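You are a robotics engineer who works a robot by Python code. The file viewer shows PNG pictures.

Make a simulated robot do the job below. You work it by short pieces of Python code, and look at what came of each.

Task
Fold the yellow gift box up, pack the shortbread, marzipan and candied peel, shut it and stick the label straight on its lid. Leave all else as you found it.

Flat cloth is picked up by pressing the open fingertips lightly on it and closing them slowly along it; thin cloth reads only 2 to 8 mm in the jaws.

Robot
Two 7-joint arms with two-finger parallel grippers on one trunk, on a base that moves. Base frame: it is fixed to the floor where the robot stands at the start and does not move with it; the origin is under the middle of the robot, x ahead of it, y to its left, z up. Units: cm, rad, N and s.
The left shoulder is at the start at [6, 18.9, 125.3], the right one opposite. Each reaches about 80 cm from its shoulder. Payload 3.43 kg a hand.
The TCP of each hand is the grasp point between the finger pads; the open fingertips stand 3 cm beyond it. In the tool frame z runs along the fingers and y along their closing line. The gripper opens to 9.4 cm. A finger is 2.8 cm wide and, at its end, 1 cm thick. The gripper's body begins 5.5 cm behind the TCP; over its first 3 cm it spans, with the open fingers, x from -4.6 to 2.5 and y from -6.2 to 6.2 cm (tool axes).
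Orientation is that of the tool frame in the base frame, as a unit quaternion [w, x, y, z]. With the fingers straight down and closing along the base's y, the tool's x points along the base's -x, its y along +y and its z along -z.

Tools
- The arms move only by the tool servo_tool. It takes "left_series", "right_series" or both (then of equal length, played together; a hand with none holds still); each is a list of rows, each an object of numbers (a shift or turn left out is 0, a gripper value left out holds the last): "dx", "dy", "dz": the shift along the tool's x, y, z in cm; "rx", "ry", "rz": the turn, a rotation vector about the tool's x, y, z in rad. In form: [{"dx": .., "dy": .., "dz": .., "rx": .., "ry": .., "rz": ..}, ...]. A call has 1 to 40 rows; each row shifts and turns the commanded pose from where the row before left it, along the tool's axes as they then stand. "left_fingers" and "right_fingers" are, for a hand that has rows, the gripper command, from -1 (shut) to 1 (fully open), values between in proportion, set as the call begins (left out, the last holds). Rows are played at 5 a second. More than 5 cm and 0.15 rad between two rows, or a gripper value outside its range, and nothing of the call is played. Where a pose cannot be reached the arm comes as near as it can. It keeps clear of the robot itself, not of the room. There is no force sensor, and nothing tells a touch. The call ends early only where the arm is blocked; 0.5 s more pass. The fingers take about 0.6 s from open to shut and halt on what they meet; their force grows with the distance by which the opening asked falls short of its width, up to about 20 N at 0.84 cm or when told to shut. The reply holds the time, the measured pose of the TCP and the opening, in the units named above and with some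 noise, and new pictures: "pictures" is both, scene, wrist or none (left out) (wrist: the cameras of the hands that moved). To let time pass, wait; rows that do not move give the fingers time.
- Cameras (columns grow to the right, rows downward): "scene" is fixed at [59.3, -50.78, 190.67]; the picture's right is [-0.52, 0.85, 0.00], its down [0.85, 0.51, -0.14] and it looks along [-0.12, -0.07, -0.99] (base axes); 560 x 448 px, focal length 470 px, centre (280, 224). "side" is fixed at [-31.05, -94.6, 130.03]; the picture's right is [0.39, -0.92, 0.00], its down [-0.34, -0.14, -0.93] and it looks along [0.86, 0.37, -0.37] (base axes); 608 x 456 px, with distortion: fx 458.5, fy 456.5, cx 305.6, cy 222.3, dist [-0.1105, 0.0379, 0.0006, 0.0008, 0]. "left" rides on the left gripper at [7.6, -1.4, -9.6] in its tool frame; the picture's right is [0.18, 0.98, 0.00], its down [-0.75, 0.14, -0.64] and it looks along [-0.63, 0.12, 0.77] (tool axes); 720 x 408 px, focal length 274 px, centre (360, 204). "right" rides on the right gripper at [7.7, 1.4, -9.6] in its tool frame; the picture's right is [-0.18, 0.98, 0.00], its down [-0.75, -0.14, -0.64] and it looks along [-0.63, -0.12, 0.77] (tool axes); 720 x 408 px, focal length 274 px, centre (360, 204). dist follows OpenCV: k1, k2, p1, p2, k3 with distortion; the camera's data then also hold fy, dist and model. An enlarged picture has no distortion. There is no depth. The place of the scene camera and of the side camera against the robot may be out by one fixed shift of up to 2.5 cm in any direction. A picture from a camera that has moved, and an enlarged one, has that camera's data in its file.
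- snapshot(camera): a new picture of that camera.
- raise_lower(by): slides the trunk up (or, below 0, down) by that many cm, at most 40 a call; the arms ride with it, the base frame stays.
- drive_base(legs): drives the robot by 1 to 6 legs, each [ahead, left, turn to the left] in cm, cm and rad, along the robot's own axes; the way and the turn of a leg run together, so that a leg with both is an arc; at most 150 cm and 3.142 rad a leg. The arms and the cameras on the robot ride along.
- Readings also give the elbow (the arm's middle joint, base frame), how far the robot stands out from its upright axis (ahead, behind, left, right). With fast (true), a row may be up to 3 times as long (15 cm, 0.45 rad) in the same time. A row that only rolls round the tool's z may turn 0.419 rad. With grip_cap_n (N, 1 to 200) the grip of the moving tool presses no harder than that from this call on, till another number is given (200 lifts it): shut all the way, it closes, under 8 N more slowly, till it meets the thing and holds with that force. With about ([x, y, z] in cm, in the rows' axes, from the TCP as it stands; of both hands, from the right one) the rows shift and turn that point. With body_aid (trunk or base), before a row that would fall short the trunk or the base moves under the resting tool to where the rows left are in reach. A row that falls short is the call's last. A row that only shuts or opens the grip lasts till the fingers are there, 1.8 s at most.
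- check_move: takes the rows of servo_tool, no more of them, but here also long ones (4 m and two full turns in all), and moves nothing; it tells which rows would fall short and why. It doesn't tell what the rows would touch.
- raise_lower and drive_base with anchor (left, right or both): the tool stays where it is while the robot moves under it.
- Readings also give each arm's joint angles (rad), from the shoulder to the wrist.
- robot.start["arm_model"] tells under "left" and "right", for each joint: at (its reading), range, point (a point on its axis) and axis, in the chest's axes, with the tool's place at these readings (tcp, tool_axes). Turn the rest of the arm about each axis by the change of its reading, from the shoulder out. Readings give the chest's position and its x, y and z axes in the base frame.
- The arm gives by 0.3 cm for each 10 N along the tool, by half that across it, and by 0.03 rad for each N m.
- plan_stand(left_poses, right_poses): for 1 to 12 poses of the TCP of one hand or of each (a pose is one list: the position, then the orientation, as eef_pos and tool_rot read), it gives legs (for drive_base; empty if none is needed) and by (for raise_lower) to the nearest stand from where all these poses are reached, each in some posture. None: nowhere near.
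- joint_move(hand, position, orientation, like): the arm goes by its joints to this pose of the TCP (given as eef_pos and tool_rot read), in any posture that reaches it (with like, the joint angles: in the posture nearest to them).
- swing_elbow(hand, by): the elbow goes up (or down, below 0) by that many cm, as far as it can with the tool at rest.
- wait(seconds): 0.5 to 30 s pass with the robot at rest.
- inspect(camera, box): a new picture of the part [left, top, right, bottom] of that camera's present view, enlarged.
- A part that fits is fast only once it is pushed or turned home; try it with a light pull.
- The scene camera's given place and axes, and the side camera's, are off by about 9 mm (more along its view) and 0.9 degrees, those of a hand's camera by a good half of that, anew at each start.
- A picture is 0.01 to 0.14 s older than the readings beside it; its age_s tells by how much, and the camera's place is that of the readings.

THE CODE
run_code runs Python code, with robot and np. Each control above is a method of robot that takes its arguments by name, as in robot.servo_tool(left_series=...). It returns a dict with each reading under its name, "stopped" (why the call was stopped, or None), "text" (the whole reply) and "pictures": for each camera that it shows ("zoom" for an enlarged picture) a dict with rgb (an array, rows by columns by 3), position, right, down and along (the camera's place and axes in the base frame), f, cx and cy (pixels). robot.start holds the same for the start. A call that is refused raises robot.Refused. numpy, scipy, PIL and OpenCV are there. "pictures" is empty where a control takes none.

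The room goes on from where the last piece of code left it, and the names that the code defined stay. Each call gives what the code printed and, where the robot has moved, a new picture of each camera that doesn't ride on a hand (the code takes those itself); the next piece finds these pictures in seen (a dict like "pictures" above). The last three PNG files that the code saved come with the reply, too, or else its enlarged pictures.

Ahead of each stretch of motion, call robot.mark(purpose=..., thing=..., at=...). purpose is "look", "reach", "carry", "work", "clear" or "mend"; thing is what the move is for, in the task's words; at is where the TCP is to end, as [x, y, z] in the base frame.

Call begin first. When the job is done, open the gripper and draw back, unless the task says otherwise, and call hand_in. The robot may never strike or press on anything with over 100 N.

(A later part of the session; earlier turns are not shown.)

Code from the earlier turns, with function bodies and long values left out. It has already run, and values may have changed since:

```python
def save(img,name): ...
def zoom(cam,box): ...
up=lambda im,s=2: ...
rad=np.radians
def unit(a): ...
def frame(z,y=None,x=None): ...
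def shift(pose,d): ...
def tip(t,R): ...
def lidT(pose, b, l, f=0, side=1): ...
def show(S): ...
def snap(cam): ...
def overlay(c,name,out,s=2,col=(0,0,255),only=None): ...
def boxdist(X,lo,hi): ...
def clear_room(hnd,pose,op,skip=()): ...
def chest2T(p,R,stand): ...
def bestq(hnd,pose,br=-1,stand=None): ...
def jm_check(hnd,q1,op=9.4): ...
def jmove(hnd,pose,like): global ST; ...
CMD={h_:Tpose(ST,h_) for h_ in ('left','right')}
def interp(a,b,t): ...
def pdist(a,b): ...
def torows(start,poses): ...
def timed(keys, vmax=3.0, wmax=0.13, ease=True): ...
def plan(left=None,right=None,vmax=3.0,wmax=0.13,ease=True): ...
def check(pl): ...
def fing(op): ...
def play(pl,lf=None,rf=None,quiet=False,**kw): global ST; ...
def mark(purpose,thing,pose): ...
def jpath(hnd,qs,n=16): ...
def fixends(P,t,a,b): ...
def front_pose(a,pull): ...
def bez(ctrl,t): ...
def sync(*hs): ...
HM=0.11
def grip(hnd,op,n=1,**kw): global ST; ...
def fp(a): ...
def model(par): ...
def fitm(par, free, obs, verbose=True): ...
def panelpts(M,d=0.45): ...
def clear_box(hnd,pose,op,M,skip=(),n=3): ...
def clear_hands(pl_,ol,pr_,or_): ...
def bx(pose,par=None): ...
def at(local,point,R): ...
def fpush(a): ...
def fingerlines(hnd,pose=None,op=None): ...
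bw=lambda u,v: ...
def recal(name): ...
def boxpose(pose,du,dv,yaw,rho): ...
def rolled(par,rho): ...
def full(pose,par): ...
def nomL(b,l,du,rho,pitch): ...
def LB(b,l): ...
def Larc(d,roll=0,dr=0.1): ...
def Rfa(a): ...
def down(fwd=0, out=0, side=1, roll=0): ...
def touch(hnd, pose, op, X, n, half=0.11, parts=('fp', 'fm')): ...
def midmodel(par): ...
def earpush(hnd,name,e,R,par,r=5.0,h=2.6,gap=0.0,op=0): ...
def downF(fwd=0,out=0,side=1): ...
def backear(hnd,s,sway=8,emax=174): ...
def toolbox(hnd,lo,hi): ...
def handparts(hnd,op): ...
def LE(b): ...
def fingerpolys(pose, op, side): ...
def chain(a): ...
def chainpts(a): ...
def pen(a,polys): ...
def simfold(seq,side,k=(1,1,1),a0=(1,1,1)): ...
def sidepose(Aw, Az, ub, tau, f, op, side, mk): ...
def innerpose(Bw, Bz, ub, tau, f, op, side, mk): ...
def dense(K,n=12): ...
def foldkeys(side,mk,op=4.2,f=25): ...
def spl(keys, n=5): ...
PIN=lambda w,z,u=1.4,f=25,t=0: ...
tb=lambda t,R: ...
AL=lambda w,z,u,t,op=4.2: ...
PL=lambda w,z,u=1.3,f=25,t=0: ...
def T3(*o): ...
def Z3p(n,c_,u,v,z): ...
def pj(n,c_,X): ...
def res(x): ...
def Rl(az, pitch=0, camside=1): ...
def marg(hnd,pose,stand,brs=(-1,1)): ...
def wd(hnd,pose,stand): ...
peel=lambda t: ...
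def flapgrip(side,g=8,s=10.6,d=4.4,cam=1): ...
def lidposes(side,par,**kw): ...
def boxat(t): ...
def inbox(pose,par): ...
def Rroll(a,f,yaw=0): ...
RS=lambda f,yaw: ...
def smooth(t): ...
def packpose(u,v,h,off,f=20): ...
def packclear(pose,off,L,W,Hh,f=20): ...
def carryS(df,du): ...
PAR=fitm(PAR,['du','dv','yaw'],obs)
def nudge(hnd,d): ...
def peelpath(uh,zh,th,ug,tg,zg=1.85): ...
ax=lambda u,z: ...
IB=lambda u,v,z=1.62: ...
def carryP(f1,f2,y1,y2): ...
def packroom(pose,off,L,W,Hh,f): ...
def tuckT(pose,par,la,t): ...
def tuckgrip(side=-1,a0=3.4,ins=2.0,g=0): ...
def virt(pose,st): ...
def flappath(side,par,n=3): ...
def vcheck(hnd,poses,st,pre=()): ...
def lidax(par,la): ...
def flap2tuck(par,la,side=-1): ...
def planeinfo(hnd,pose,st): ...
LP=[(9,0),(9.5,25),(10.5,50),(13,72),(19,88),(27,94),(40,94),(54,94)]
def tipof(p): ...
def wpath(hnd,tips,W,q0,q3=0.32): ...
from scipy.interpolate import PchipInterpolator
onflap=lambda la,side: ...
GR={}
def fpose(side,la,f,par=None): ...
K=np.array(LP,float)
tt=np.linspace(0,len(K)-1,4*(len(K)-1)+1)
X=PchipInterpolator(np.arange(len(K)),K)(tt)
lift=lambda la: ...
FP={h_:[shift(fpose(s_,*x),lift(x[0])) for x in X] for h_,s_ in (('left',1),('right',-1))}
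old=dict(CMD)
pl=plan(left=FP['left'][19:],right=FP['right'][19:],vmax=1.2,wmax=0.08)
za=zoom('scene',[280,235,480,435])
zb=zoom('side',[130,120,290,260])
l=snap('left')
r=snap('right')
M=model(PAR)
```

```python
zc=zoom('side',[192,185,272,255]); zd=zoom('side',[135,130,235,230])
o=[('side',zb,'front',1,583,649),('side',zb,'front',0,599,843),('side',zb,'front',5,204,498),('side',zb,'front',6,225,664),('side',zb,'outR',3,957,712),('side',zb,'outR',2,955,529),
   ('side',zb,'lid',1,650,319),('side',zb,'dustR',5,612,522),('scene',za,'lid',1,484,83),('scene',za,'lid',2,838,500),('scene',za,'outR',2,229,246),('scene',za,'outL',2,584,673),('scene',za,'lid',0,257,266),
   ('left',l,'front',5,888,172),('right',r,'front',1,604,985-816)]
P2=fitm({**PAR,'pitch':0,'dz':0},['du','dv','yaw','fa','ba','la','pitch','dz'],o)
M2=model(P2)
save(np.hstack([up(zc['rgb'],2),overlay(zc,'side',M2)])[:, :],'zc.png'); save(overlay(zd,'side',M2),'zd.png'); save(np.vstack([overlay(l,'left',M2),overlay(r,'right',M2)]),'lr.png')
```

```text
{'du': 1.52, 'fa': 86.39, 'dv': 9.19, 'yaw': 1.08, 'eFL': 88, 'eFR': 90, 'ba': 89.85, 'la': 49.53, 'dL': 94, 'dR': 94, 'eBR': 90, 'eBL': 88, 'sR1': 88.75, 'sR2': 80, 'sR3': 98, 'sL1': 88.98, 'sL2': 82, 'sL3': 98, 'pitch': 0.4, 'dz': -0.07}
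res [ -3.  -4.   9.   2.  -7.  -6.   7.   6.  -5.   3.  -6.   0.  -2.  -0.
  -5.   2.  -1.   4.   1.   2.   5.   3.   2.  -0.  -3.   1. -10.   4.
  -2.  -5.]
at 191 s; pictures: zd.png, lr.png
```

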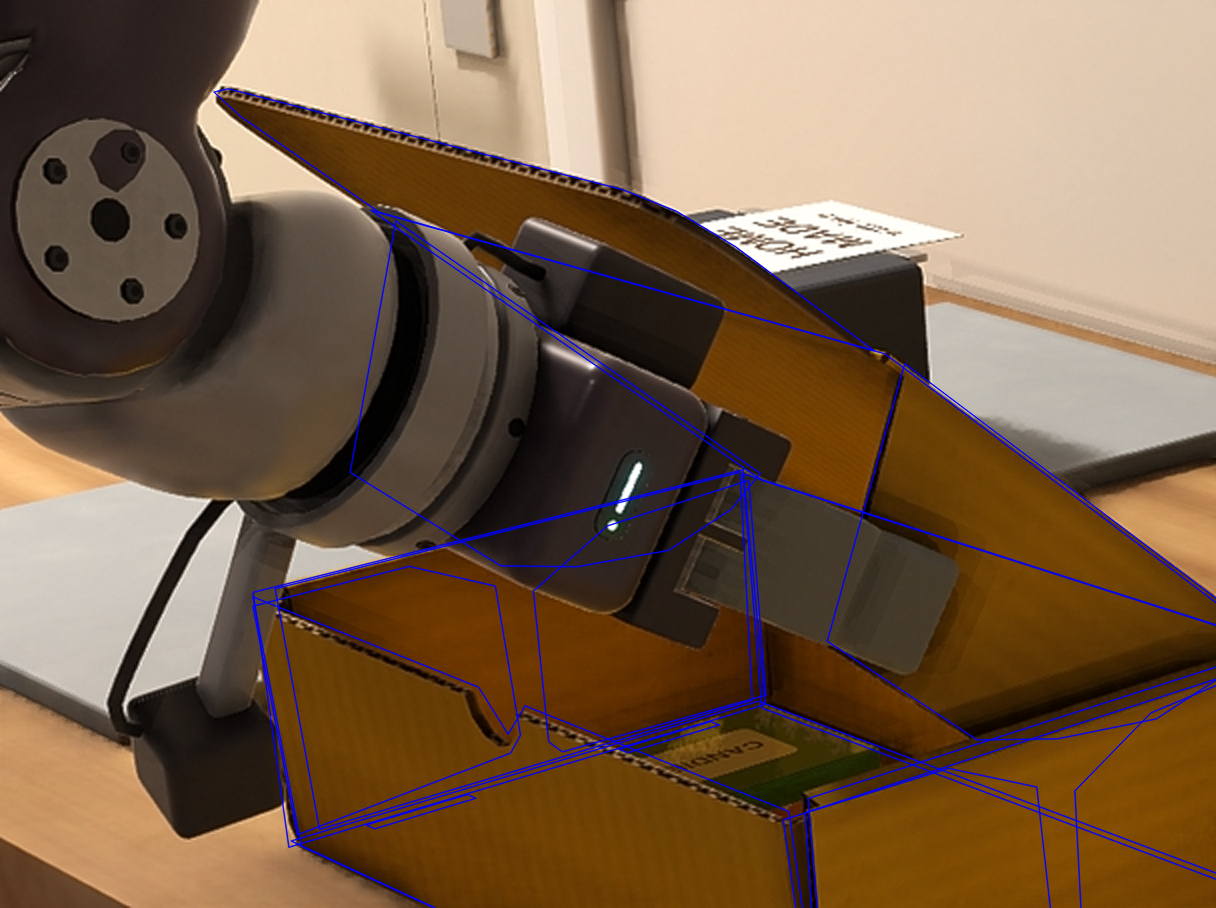

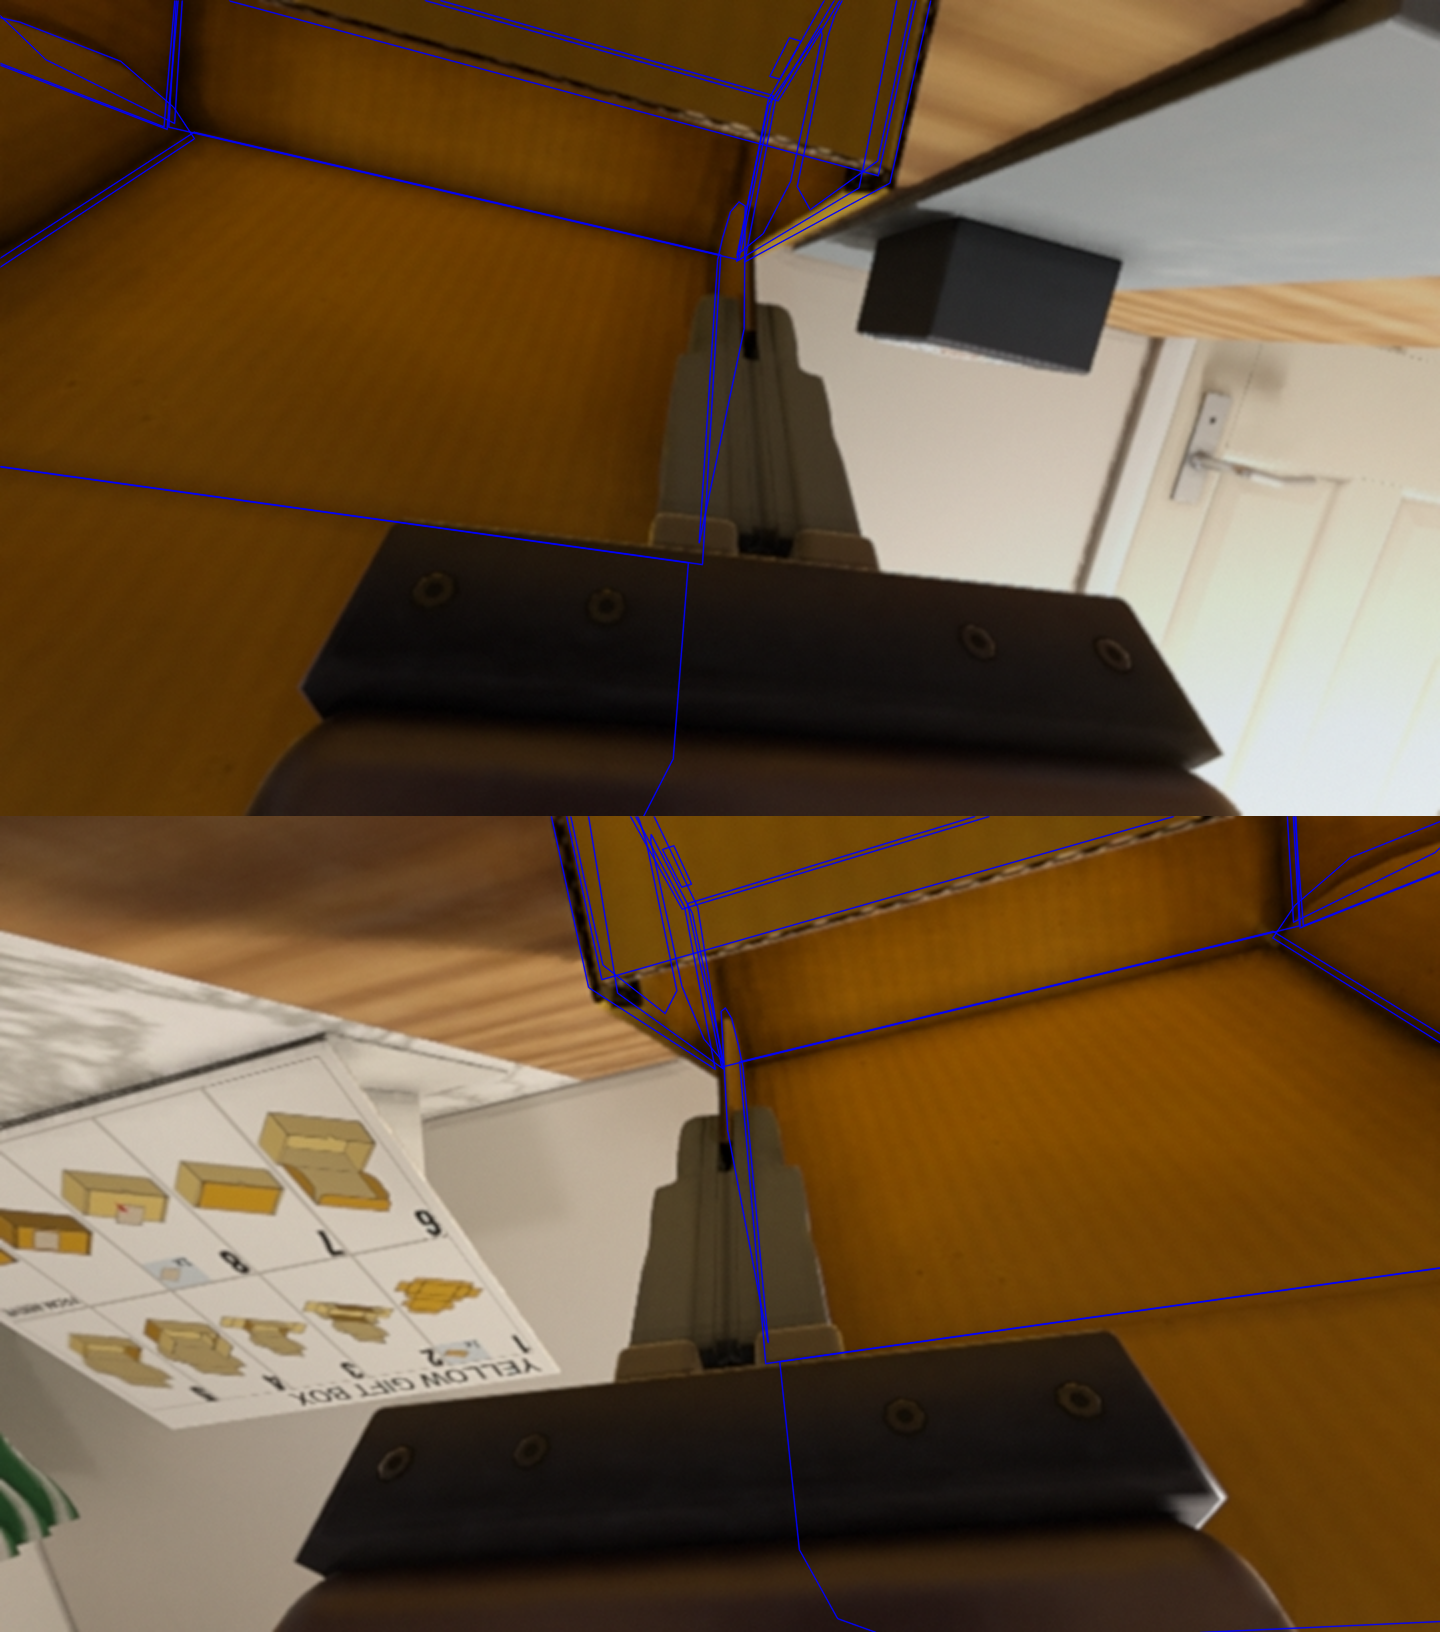

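```python
o+=[('side',zd,'tuck',4,221,92),('side',zd,'dustR',5,832,646)]
PAR=fitm(PAR,['du','dv','yaw','fa','ba','la'],o); M=midmodel(PAR); la0=PAR['la']
TG=dict(a0=4.8,ins=2.3)
es,ed,ev=lidax(PAR,la0); a=CMD['right']; side=-1
g=tuckT(tuckgrip(-1,**TG),PAR,la0,0); g0=shift(g,-3.3*ev)
b=shift(a,2.7*es+0.7*ed)
c=tip(tipof(b)-3.6*ev+1.8*es+0.0*ed,interp(b,g0,0.25)[1])
d=tip(tipof(g0)-1.8*ev+2.0*ed-0.3*es,interp(b,g0,0.66)[1])
e=tip(tipof(g0)-0.8*ev+0.2*ed,interp(b,g0,0.97)[1])
RP=spl([a,b,c,d,e,shift(g,-2.0*ev),g],3)
for p in RP: print(tipof(p).round(1),(p[0]-20.5*p[1][:,2]).round(0),clear_box('right',p,2.4,M,n=2),clear_room('right',p,2.4),clear_hands(CMD['left'],0.2,p,2.4))
pl=plan(right=RP,vmax=[1.3]*3+[2.2]*9+[1.3]*6,wmax=0.14); print(len(pl['right'])); check(pl)
roll=[tuckT(tuckgrip(-1,**TG),PAR,la0+(63-la0)*smooth(t/98),t) for t in np.linspace(0,98,9)[1:]]
print(robot.check_move(right_series=torows(CMD['right'],RP+roll))['text'][:400])
```

```text
{'du': 1.53, 'fa': 86.57, 'dv': 9.18, 'yaw': 1.09, 'eFL': 88, 'eFR': 90, 'ba': 88.93, 'la': 50.82, 'dL': 94, 'dR': 94, 'eBR': 90, 'eBL': 88, 'sR1': 88.75, 'sR2': 80, 'sR3': 98, 'sL1': 88.98, 'sL2': 82, 'sL3': 98}
res [ -3.  -4.   9.   1.  -7.  -6.   7.   6.  -4.  -0.  -6.  -2.  -3.   1.
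  -4.   3.  -1.   3.   2.   1.   5.   3.   3.  -0.  -4.   2. -10.   4.
  -3.  -5.   3.   1.  -3.  -3.]
[-2.5 -0.9 11.2] [-23.  -1.  23.] [(0.9, 'fm', 'dustR'), (1.5, 'cube', 'tuck')] (9.85, 'fm', 'table') (9.7, 'wrist', 'wrist')
[-3.3 -0.9 11.6] [-23.  -1.  24.] [(0.9, 'fm', 'dustR'), (1.5, 'fp', 'dustR')] (10.27, 'fm', 'table') (9.8, 'wrist', 'wrist')
[-4.1 -1.1 11.9] [-24.  -1.  24.] [(1.3, 'fm', 'dustR'), (1.4, 'fp', 'dustR')] (10.6, 'fm', 'table') (10.1, 'body', 'body')
[-4.8 -2.1 12.3] [-26.  -5.  23.] [(1.8, 'fp', 'dustR'), (2.5, 'fm', 'dustR')] (10.95, 'fm', 'table') (12.2, 'body', 'body')
[-5.2 -3.6 12.5] [-26.  -9.  21.] [(2.6, 'fp', 'dustR'), (3.8, 'fm', 'dustR')] (11.19, 'fp', 'table') (14.6, 'body', 'body')
[-5.4 -4.7 13.1] [-26. -13.  20.] [(3.5, 'fp', 'dustR'), (4.3, 'fp', 'inR')] (10.15, 'cam', 'table') (16.8, 'body', 'body')
[-5.8 -5.1 14.6] [-25. -18.  18.] [(4.7, 'fp', 'dustR'), (4.7, 'fp', 'tuck')] (8.48, 'cam', 'table') (17.4, 'body', 'fp')
[-6.4 -4.6 16.6] [-23. -21.  18.] [(3.8, 'fp', 'tuck'), (4.1, 'fm', 'tuck')] (7.39, 'cam', 'table') (17.2, 'body', 'fp')
[-6.6 -4.  18.3] [-19. -24.  18.] [(3.2, 'fm', 'tuck'), (3.3, 'fp', 'tuck')] (7.44, 'cam', 'table') (17.1, 'body', 'fp')
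[-6.4 -3.9 19.2] [-15. -26.  19.] [(3.1, 'fm', 'tuck'), (3.2, 'fp', 'tuck')] (8.33, 'cam', 'table') (17.5, 'body', 'fp')
[-6.  -3.8 19.7] [-11. -27.  19.] [(2.9, 'fm', 'tuck'), (3.0, 'fp', 'tuck')] (9.18, 'cam', 'table') (17.8, 'body', 'fp')
[-5.7 -3.  19.9] [ -6. -26.  20.] [(2.1, 'fm', 'tuck'), (2.3, 'fp', 'tuck')] (10.23, 'cam', 'table') (17.5, 'body', 'fp')
[-5.6 -2.4 19.9] [ -6. -26.  20.] [(1.6, 'fm', 'tuck'), (1.7, 'fp', 'tuck')] (10.4, 'cam', 'table') (16.9, 'body', 'fp')
[-5.6 -1.7 20. ] [ -6. -25.  20.] [(1.2, 'fm', 'tuck'), (1.3, 'fp', 'tuck')] (10.56, 'cam', 'table') (16.2, 'body', 'fp')
[-5.6 -0.9 20. ] [ -5. -24.  20.] [(1.2, 'fm', 'tuck'), (1.2, 'fp', 'tuck')] (10.7, 'cam', 'table') (15.5, 'body', 'fp')
[-5.6 -0.2 20.1] [ -5. -24.  20.] [(1.2, 'fm', 'tuck'), (1.2, 'fp', 'tuck')] (10.72, 'cam', 'table') (14.8, 'body', 'fp')
[-5.6  0.4 20. ] [ -5. -23.  20.] [(1.2, 'fm', 'tuck'), (1.2, 'fp', 'tuck')] (10.71, 'cam', 'table') (14.1, 'body', 'fp')
[-5.6  1.1 20. ] [ -5. -22.  20.] [(1.2, 'fm', 'tuck'), (1.2, 'fp', 'tuck')] (10.7, 'cam', 'table') (13.5, 'body', 'fp')
21
check: every row is in reach
every row is in reach
at 191 s; pictures: scene, side
```

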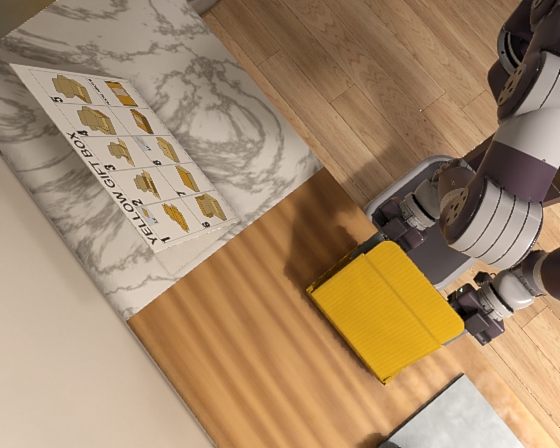

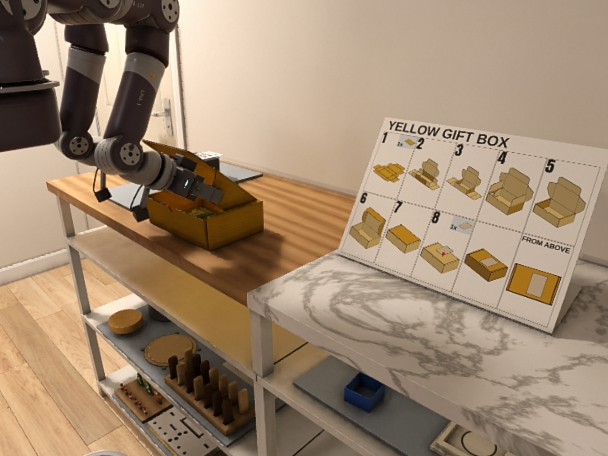

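```python
pl={'right':[CMD['right']]+pl['right']}
mark('reach','tuck of the lid',pl['right'][-1])
ok=play(pl,rf=2.4,grip_cap_n=200)
za=zoom('scene',[280,215,480,415]); zb=zoom('side',[130,120,290,260]); r=snap('right')
M=model({**PAR,'dR':88})
save(overlay(za,'scene',M),'za.png'); save(overlay(zb,'side',M),'zb.png'); save(overlay(r,'right',M),'r.png')
```

```text
t 196.4 stopped None stand [-4.5280e+01  9.2200e+00 -9.0000e-02  1.3554e+02]
  left tcp [-4.3  19.38 12.24] tip [-1.74 19.44 10.69] z [ 0.855  0.023 -0.517] y [-0.056  0.997 -0.048] open 0.22 q [-0.48  0.75  1.22  1.46  0.45 -1.29  0.2 ]
  right tcp [-5.49 -2.02 20.05] tip [-5.55  0.98 20.03] z [-0.02   1.    -0.005] y [-0.647 -0.017 -0.762] open 2.43 q [ 0.36  1.4   0.16  1.53 -1.95 -1.59 -0.81]
  err right [ 0.07 -0.12  0.01] rot [-0.3  0.1  0. ] rows 22
at 196 s; pictures: scene, side, za.png, zb.png, r.png
```

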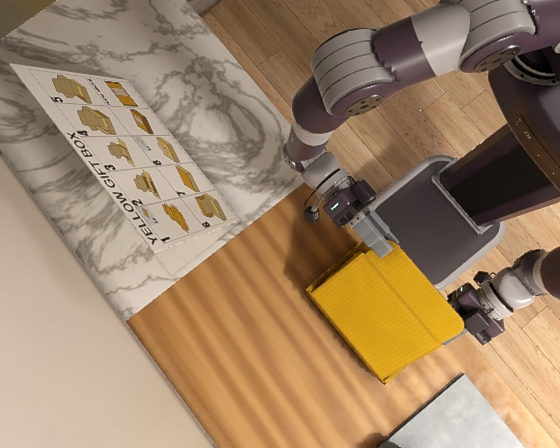

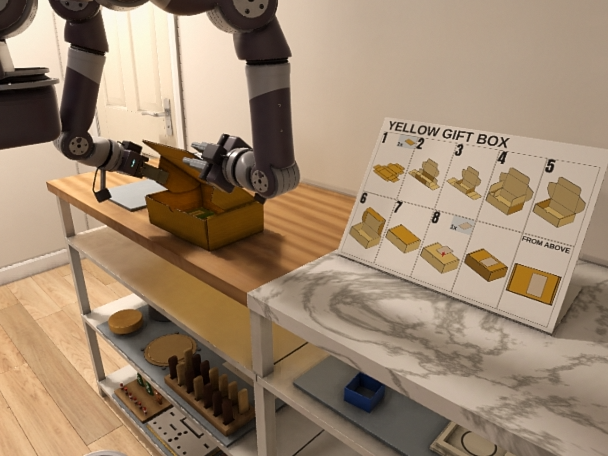

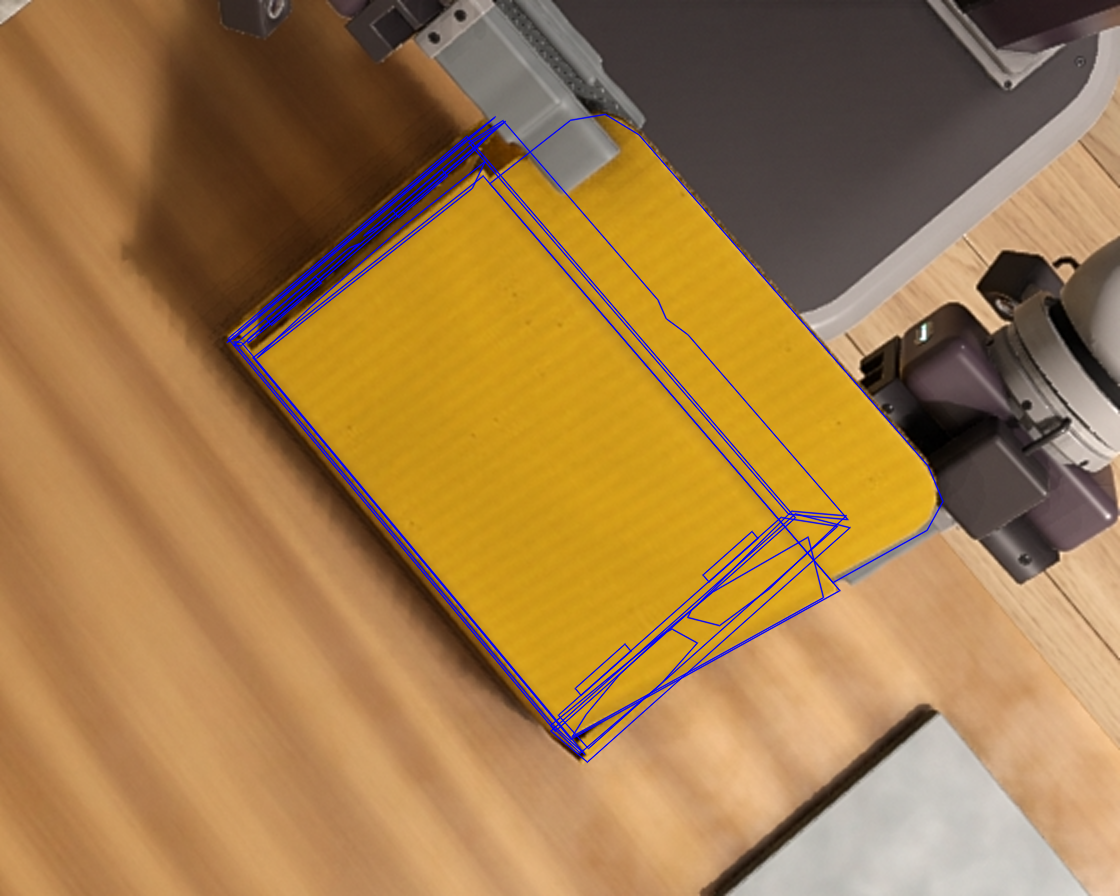

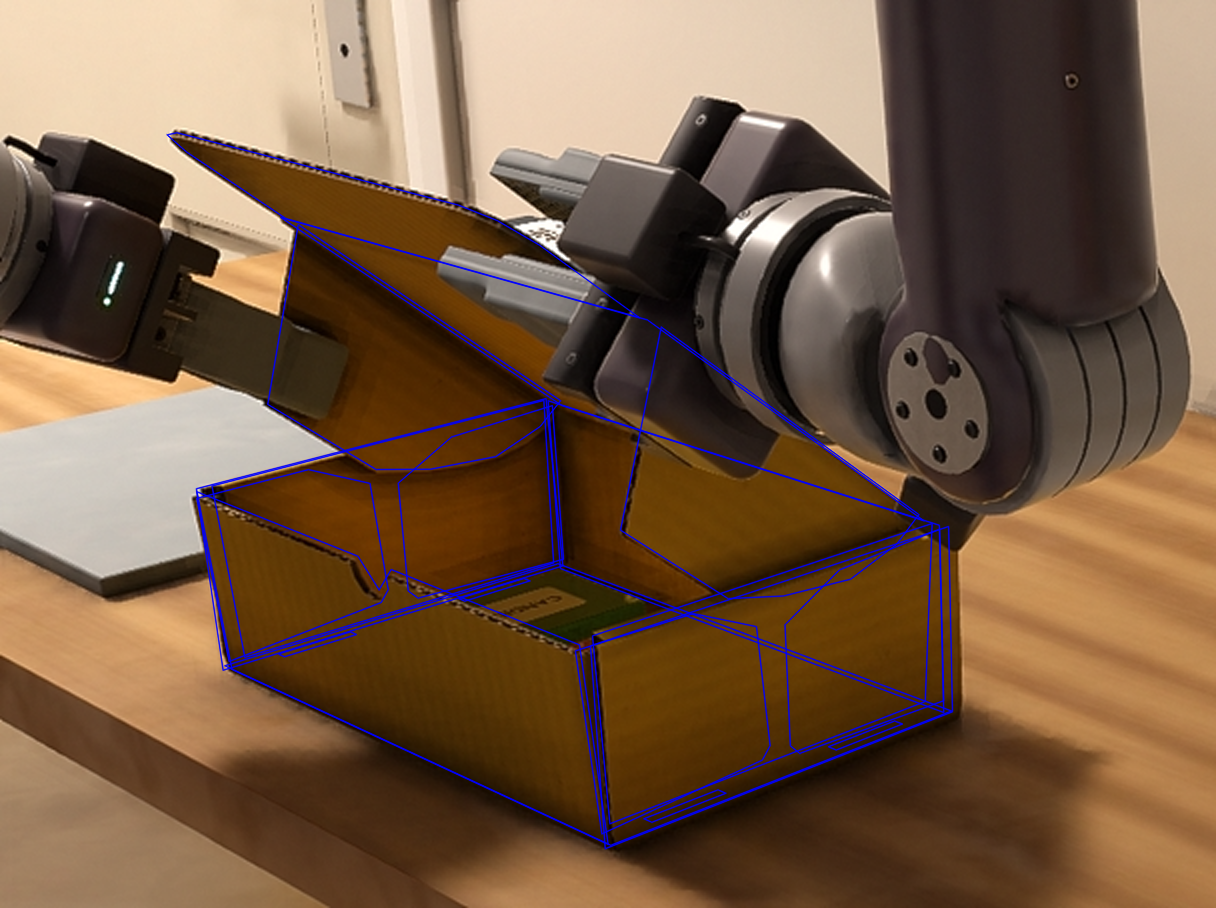

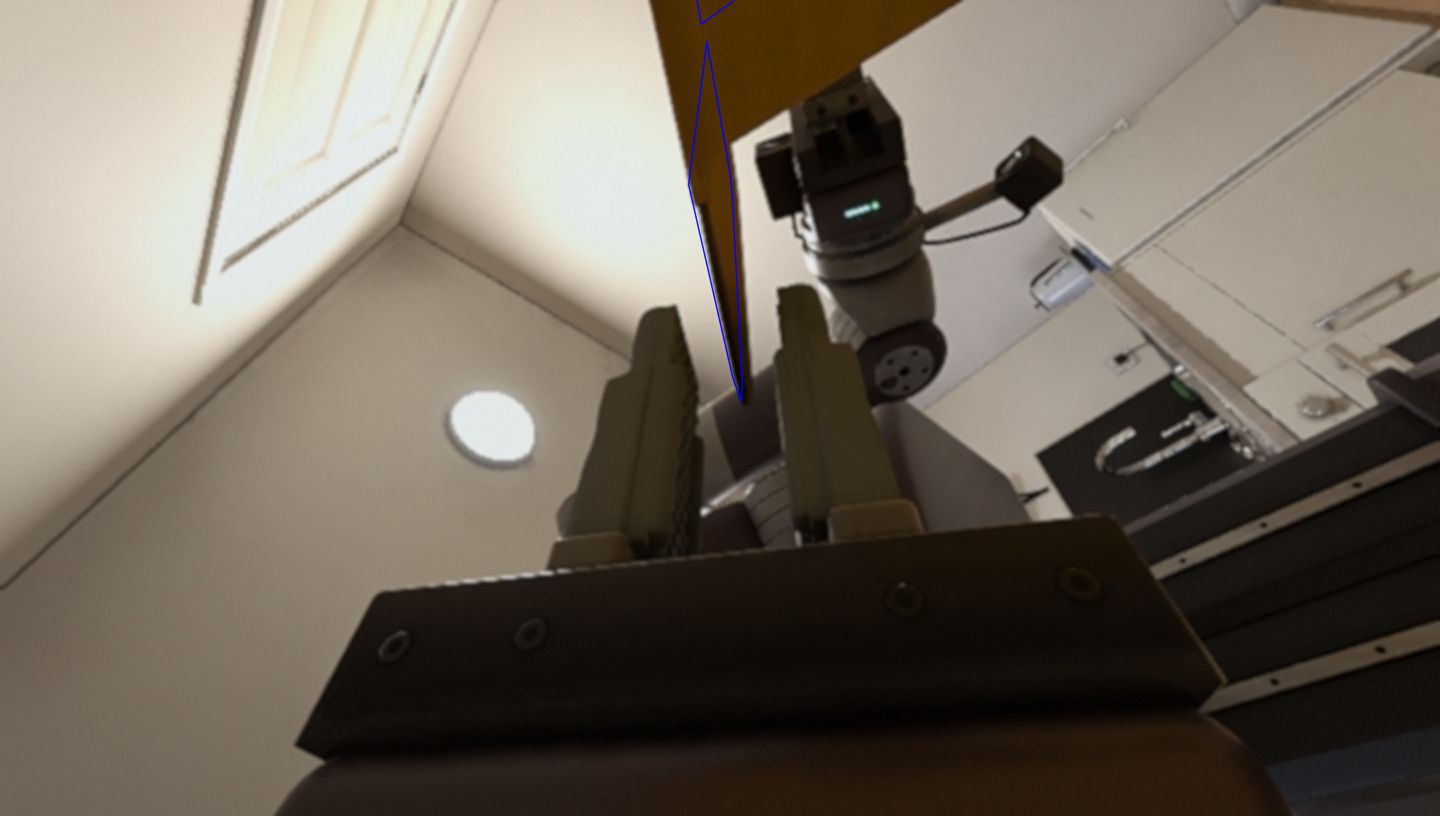

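```python
TG=dict(a0=4.8,ins=1.8)
def crease(par,la): return tipof(tuckT(tip([29.7,0,HM],np.eye(3)),par,la,0))
def vblock(par,la,t,a=3.8,b=3.0,v=0.0,gap=0.0):
    es,ed,ev=lidax(par,la); c=crease(par,la)+v*ev; td=es*np.cos(rad(t))+ed*np.sin(rad(t)); tn=es*np.sin(rad(t))-ed*np.cos(rad(t))
    Pl=c+a*td+0.11*tn; Pu=c-b*es-(0.11+gap)*ed; y=unit(Pu-Pl); z=np.cross(ev,y); z=z*np.sign(-z@es)
    return tip((Pl+Pu)/2,frame(z,x=ev)),float(np.linalg.norm(Pu-Pl))
laH=180-27-PAR['ba']
VB,w=vblock(PAR,laH,98); print(tipof(VB),VB[1][:,2],w)
es,ed,ev=lidax(PAR,la0); a=CMD['left']
b=shift(a,2.7*es+0.7*ed); VB0=shift(VB,-1.6*VB[1][:,2])
c=tip(tipof(b)+3.5*ev+1.2*es+0.3*ed,interp(b,VB0,0.06)[1])
d=tip(tipof(b)+6.0*ev+2.2*es-0.6*ed,interp(b,VB0,0.28)[1])
L1=spl([a,b,c,d],3)
for p in L1: print(tipof(p).round(1),(p[0]-20.5*p[1][:,2]).round(0),clear_box('left',p,2.4,midmodel(PAR),n=2),clear_room('left',p,2.4))
gR=tuckT(tuckgrip(-1,**TG),PAR,la0,0)
R1=[interp(CMD['right'],gR,min(1,(i+1)/3)) for i in range(len(L1))]
pl=plan(left=L1,right=R1,vmax=[1.3]*3+[2.0]*6); pl={h_:[CMD[h_]]+pl[h_] for h_ in pl}; print(len(pl['left'])); check(pl)
# the sweep of the tuck against the left hand at d
for t in (15,30,45,60,80,98):
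    Mi=midmodel({**PAR,'tk':t,'la':la0+(laH-la0)*smooth(t/98)}); print(t,clear_box('left',d,4.5,Mi,n=2))
```

```text
[-3.31977087  9.0877264  11.66264352] [ 0.49133211  0.00934827 -0.87092214] 4.666461434319492
[-2.6 19.3 11.1] [-23.  19.  23.] [(1.1, 'fp', 'dustL'), (1.3, 'fm', 'dustL')] (9.78, 'fp', 'table')
[-3.5 19.2 11.5] [-24.  19.  24.] [(1.0, 'fp', 'dustL'), (1.4, 'fm', 'dustL')] (10.2, 'fp', 'table')
[-4.2 19.5 11.8] [-24.  19.  24.] [(1.2, 'fm', 'dustL'), (1.4, 'fp', 'dustL')] (10.53, 'fp', 'table')
[-4.8 20.4 12.1] [-25.  20.  25.] [(1.0, 'fm', 'dustL'), (2.4, 'fp', 'dustL')] (10.82, 'fp', 'table')
[-5.2 21.7 12.2] [-25.  22.  25.] [(1.4, 'fm', 'dustL'), (3.7, 'fm', 'inL')] (11.02, 'fp', 'table')
[-5.4 23.  12.4] [-25.  23.  25.] [(2.0, 'fm', 'dustL'), (3.8, 'fm', 'inL')] (11.17, 'fm', 'table')
[-5.5 24.1 12.7] [-25.  25.  26.] [(3.0, 'fm', 'dustL'), (4.3, 'fm', 'outL')] (11.37, 'fm', 'table')
[-5.6 24.9 13.2] [-24.  26.  27.] [(3.7, 'fm', 'dustL'), (5.0, 'fm', 'lid')] (11.71, 'fm', 'table')
[-5.6 25.5 13.7] [-24.  27.  28.] [(4.3, 'fm', 'dustL'), (5.2, 'fm', 'lid')] (12.14, 'fm', 'table')
10
check: every row is in reach
15 [(3.7, 'fm', 'dustL'), (4.1, 'fm', 'tuck')]
30 [(2.8, 'fm', 'tuck'), (3.6, 'fm', 'dustL')]
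45 [(2.5, 'fm', 'tuck'), (3.5, 'fm', 'dustL')]
60 [(2.6, 'fm', 'tuck'), (3.2, 'fm', 'lid')]
80 [(2.8, 'fm', 'lid'), (2.8, 'fm', 'tuck')]
98 [(2.7, 'fm', 'lid'), (3.0, 'fm', 'tuck')]
at 196 s; pictures: scene, side
```

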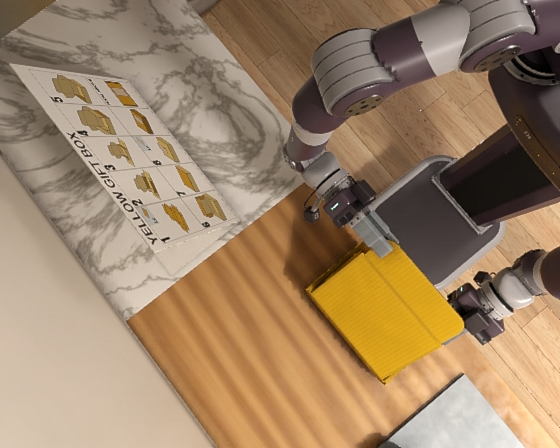

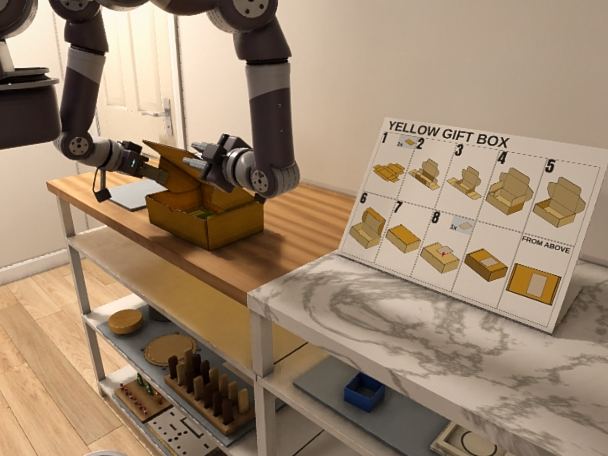

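```python
mark('clear','dust flaps of the lid',pl['left'][-1])
ok=play(pl,lf=2.4,rf=1.4,grip_cap_n=200)
za=zoom('scene',[280,215,480,415]); zb=zoom('side',[130,120,290,260]); r=snap('right'); l=snap('left')
PAR.update(dL=88,dR=88); M=model(PAR)
save(overlay(za,'scene',M),'za.png'); save(overlay(zb,'side',M),'zb.png'); save(np.vstack([overlay(l,'left',M),overlay(r,'right',midmodel(PAR))]),'lr.png')
```

```text
t 199.0 stopped None stand [-4.5260e+01  9.2600e+00 -9.0000e-02  1.3554e+02]
  left tcp [-8.16 25.67 15.69] tip [-5.82 25.47 13.81] z [ 0.777 -0.068 -0.626] y [0.281 0.927 0.248] open 2.4 q [-0.07  0.52  1.25  1.78 -0.01 -1.3  -0.33]
  right tcp [-5.58 -2.5  19.99] tip [-5.65  0.5  19.98] z [-0.02   1.    -0.003] y [-0.651 -0.015 -0.759] open 1.45 q [ 0.37  1.4   0.16  1.52 -1.96 -1.59 -0.81]
  err left [-0.23  0.01  0.1 ] rot [ 0.2 -0.1 -0. ] rows 10
  err right [-0.03 -0.1  -0.05] rot [-0.2  0.4  0.1] rows 10
at 199 s; pictures: scene, side, za.png, zb.png, lr.png
```

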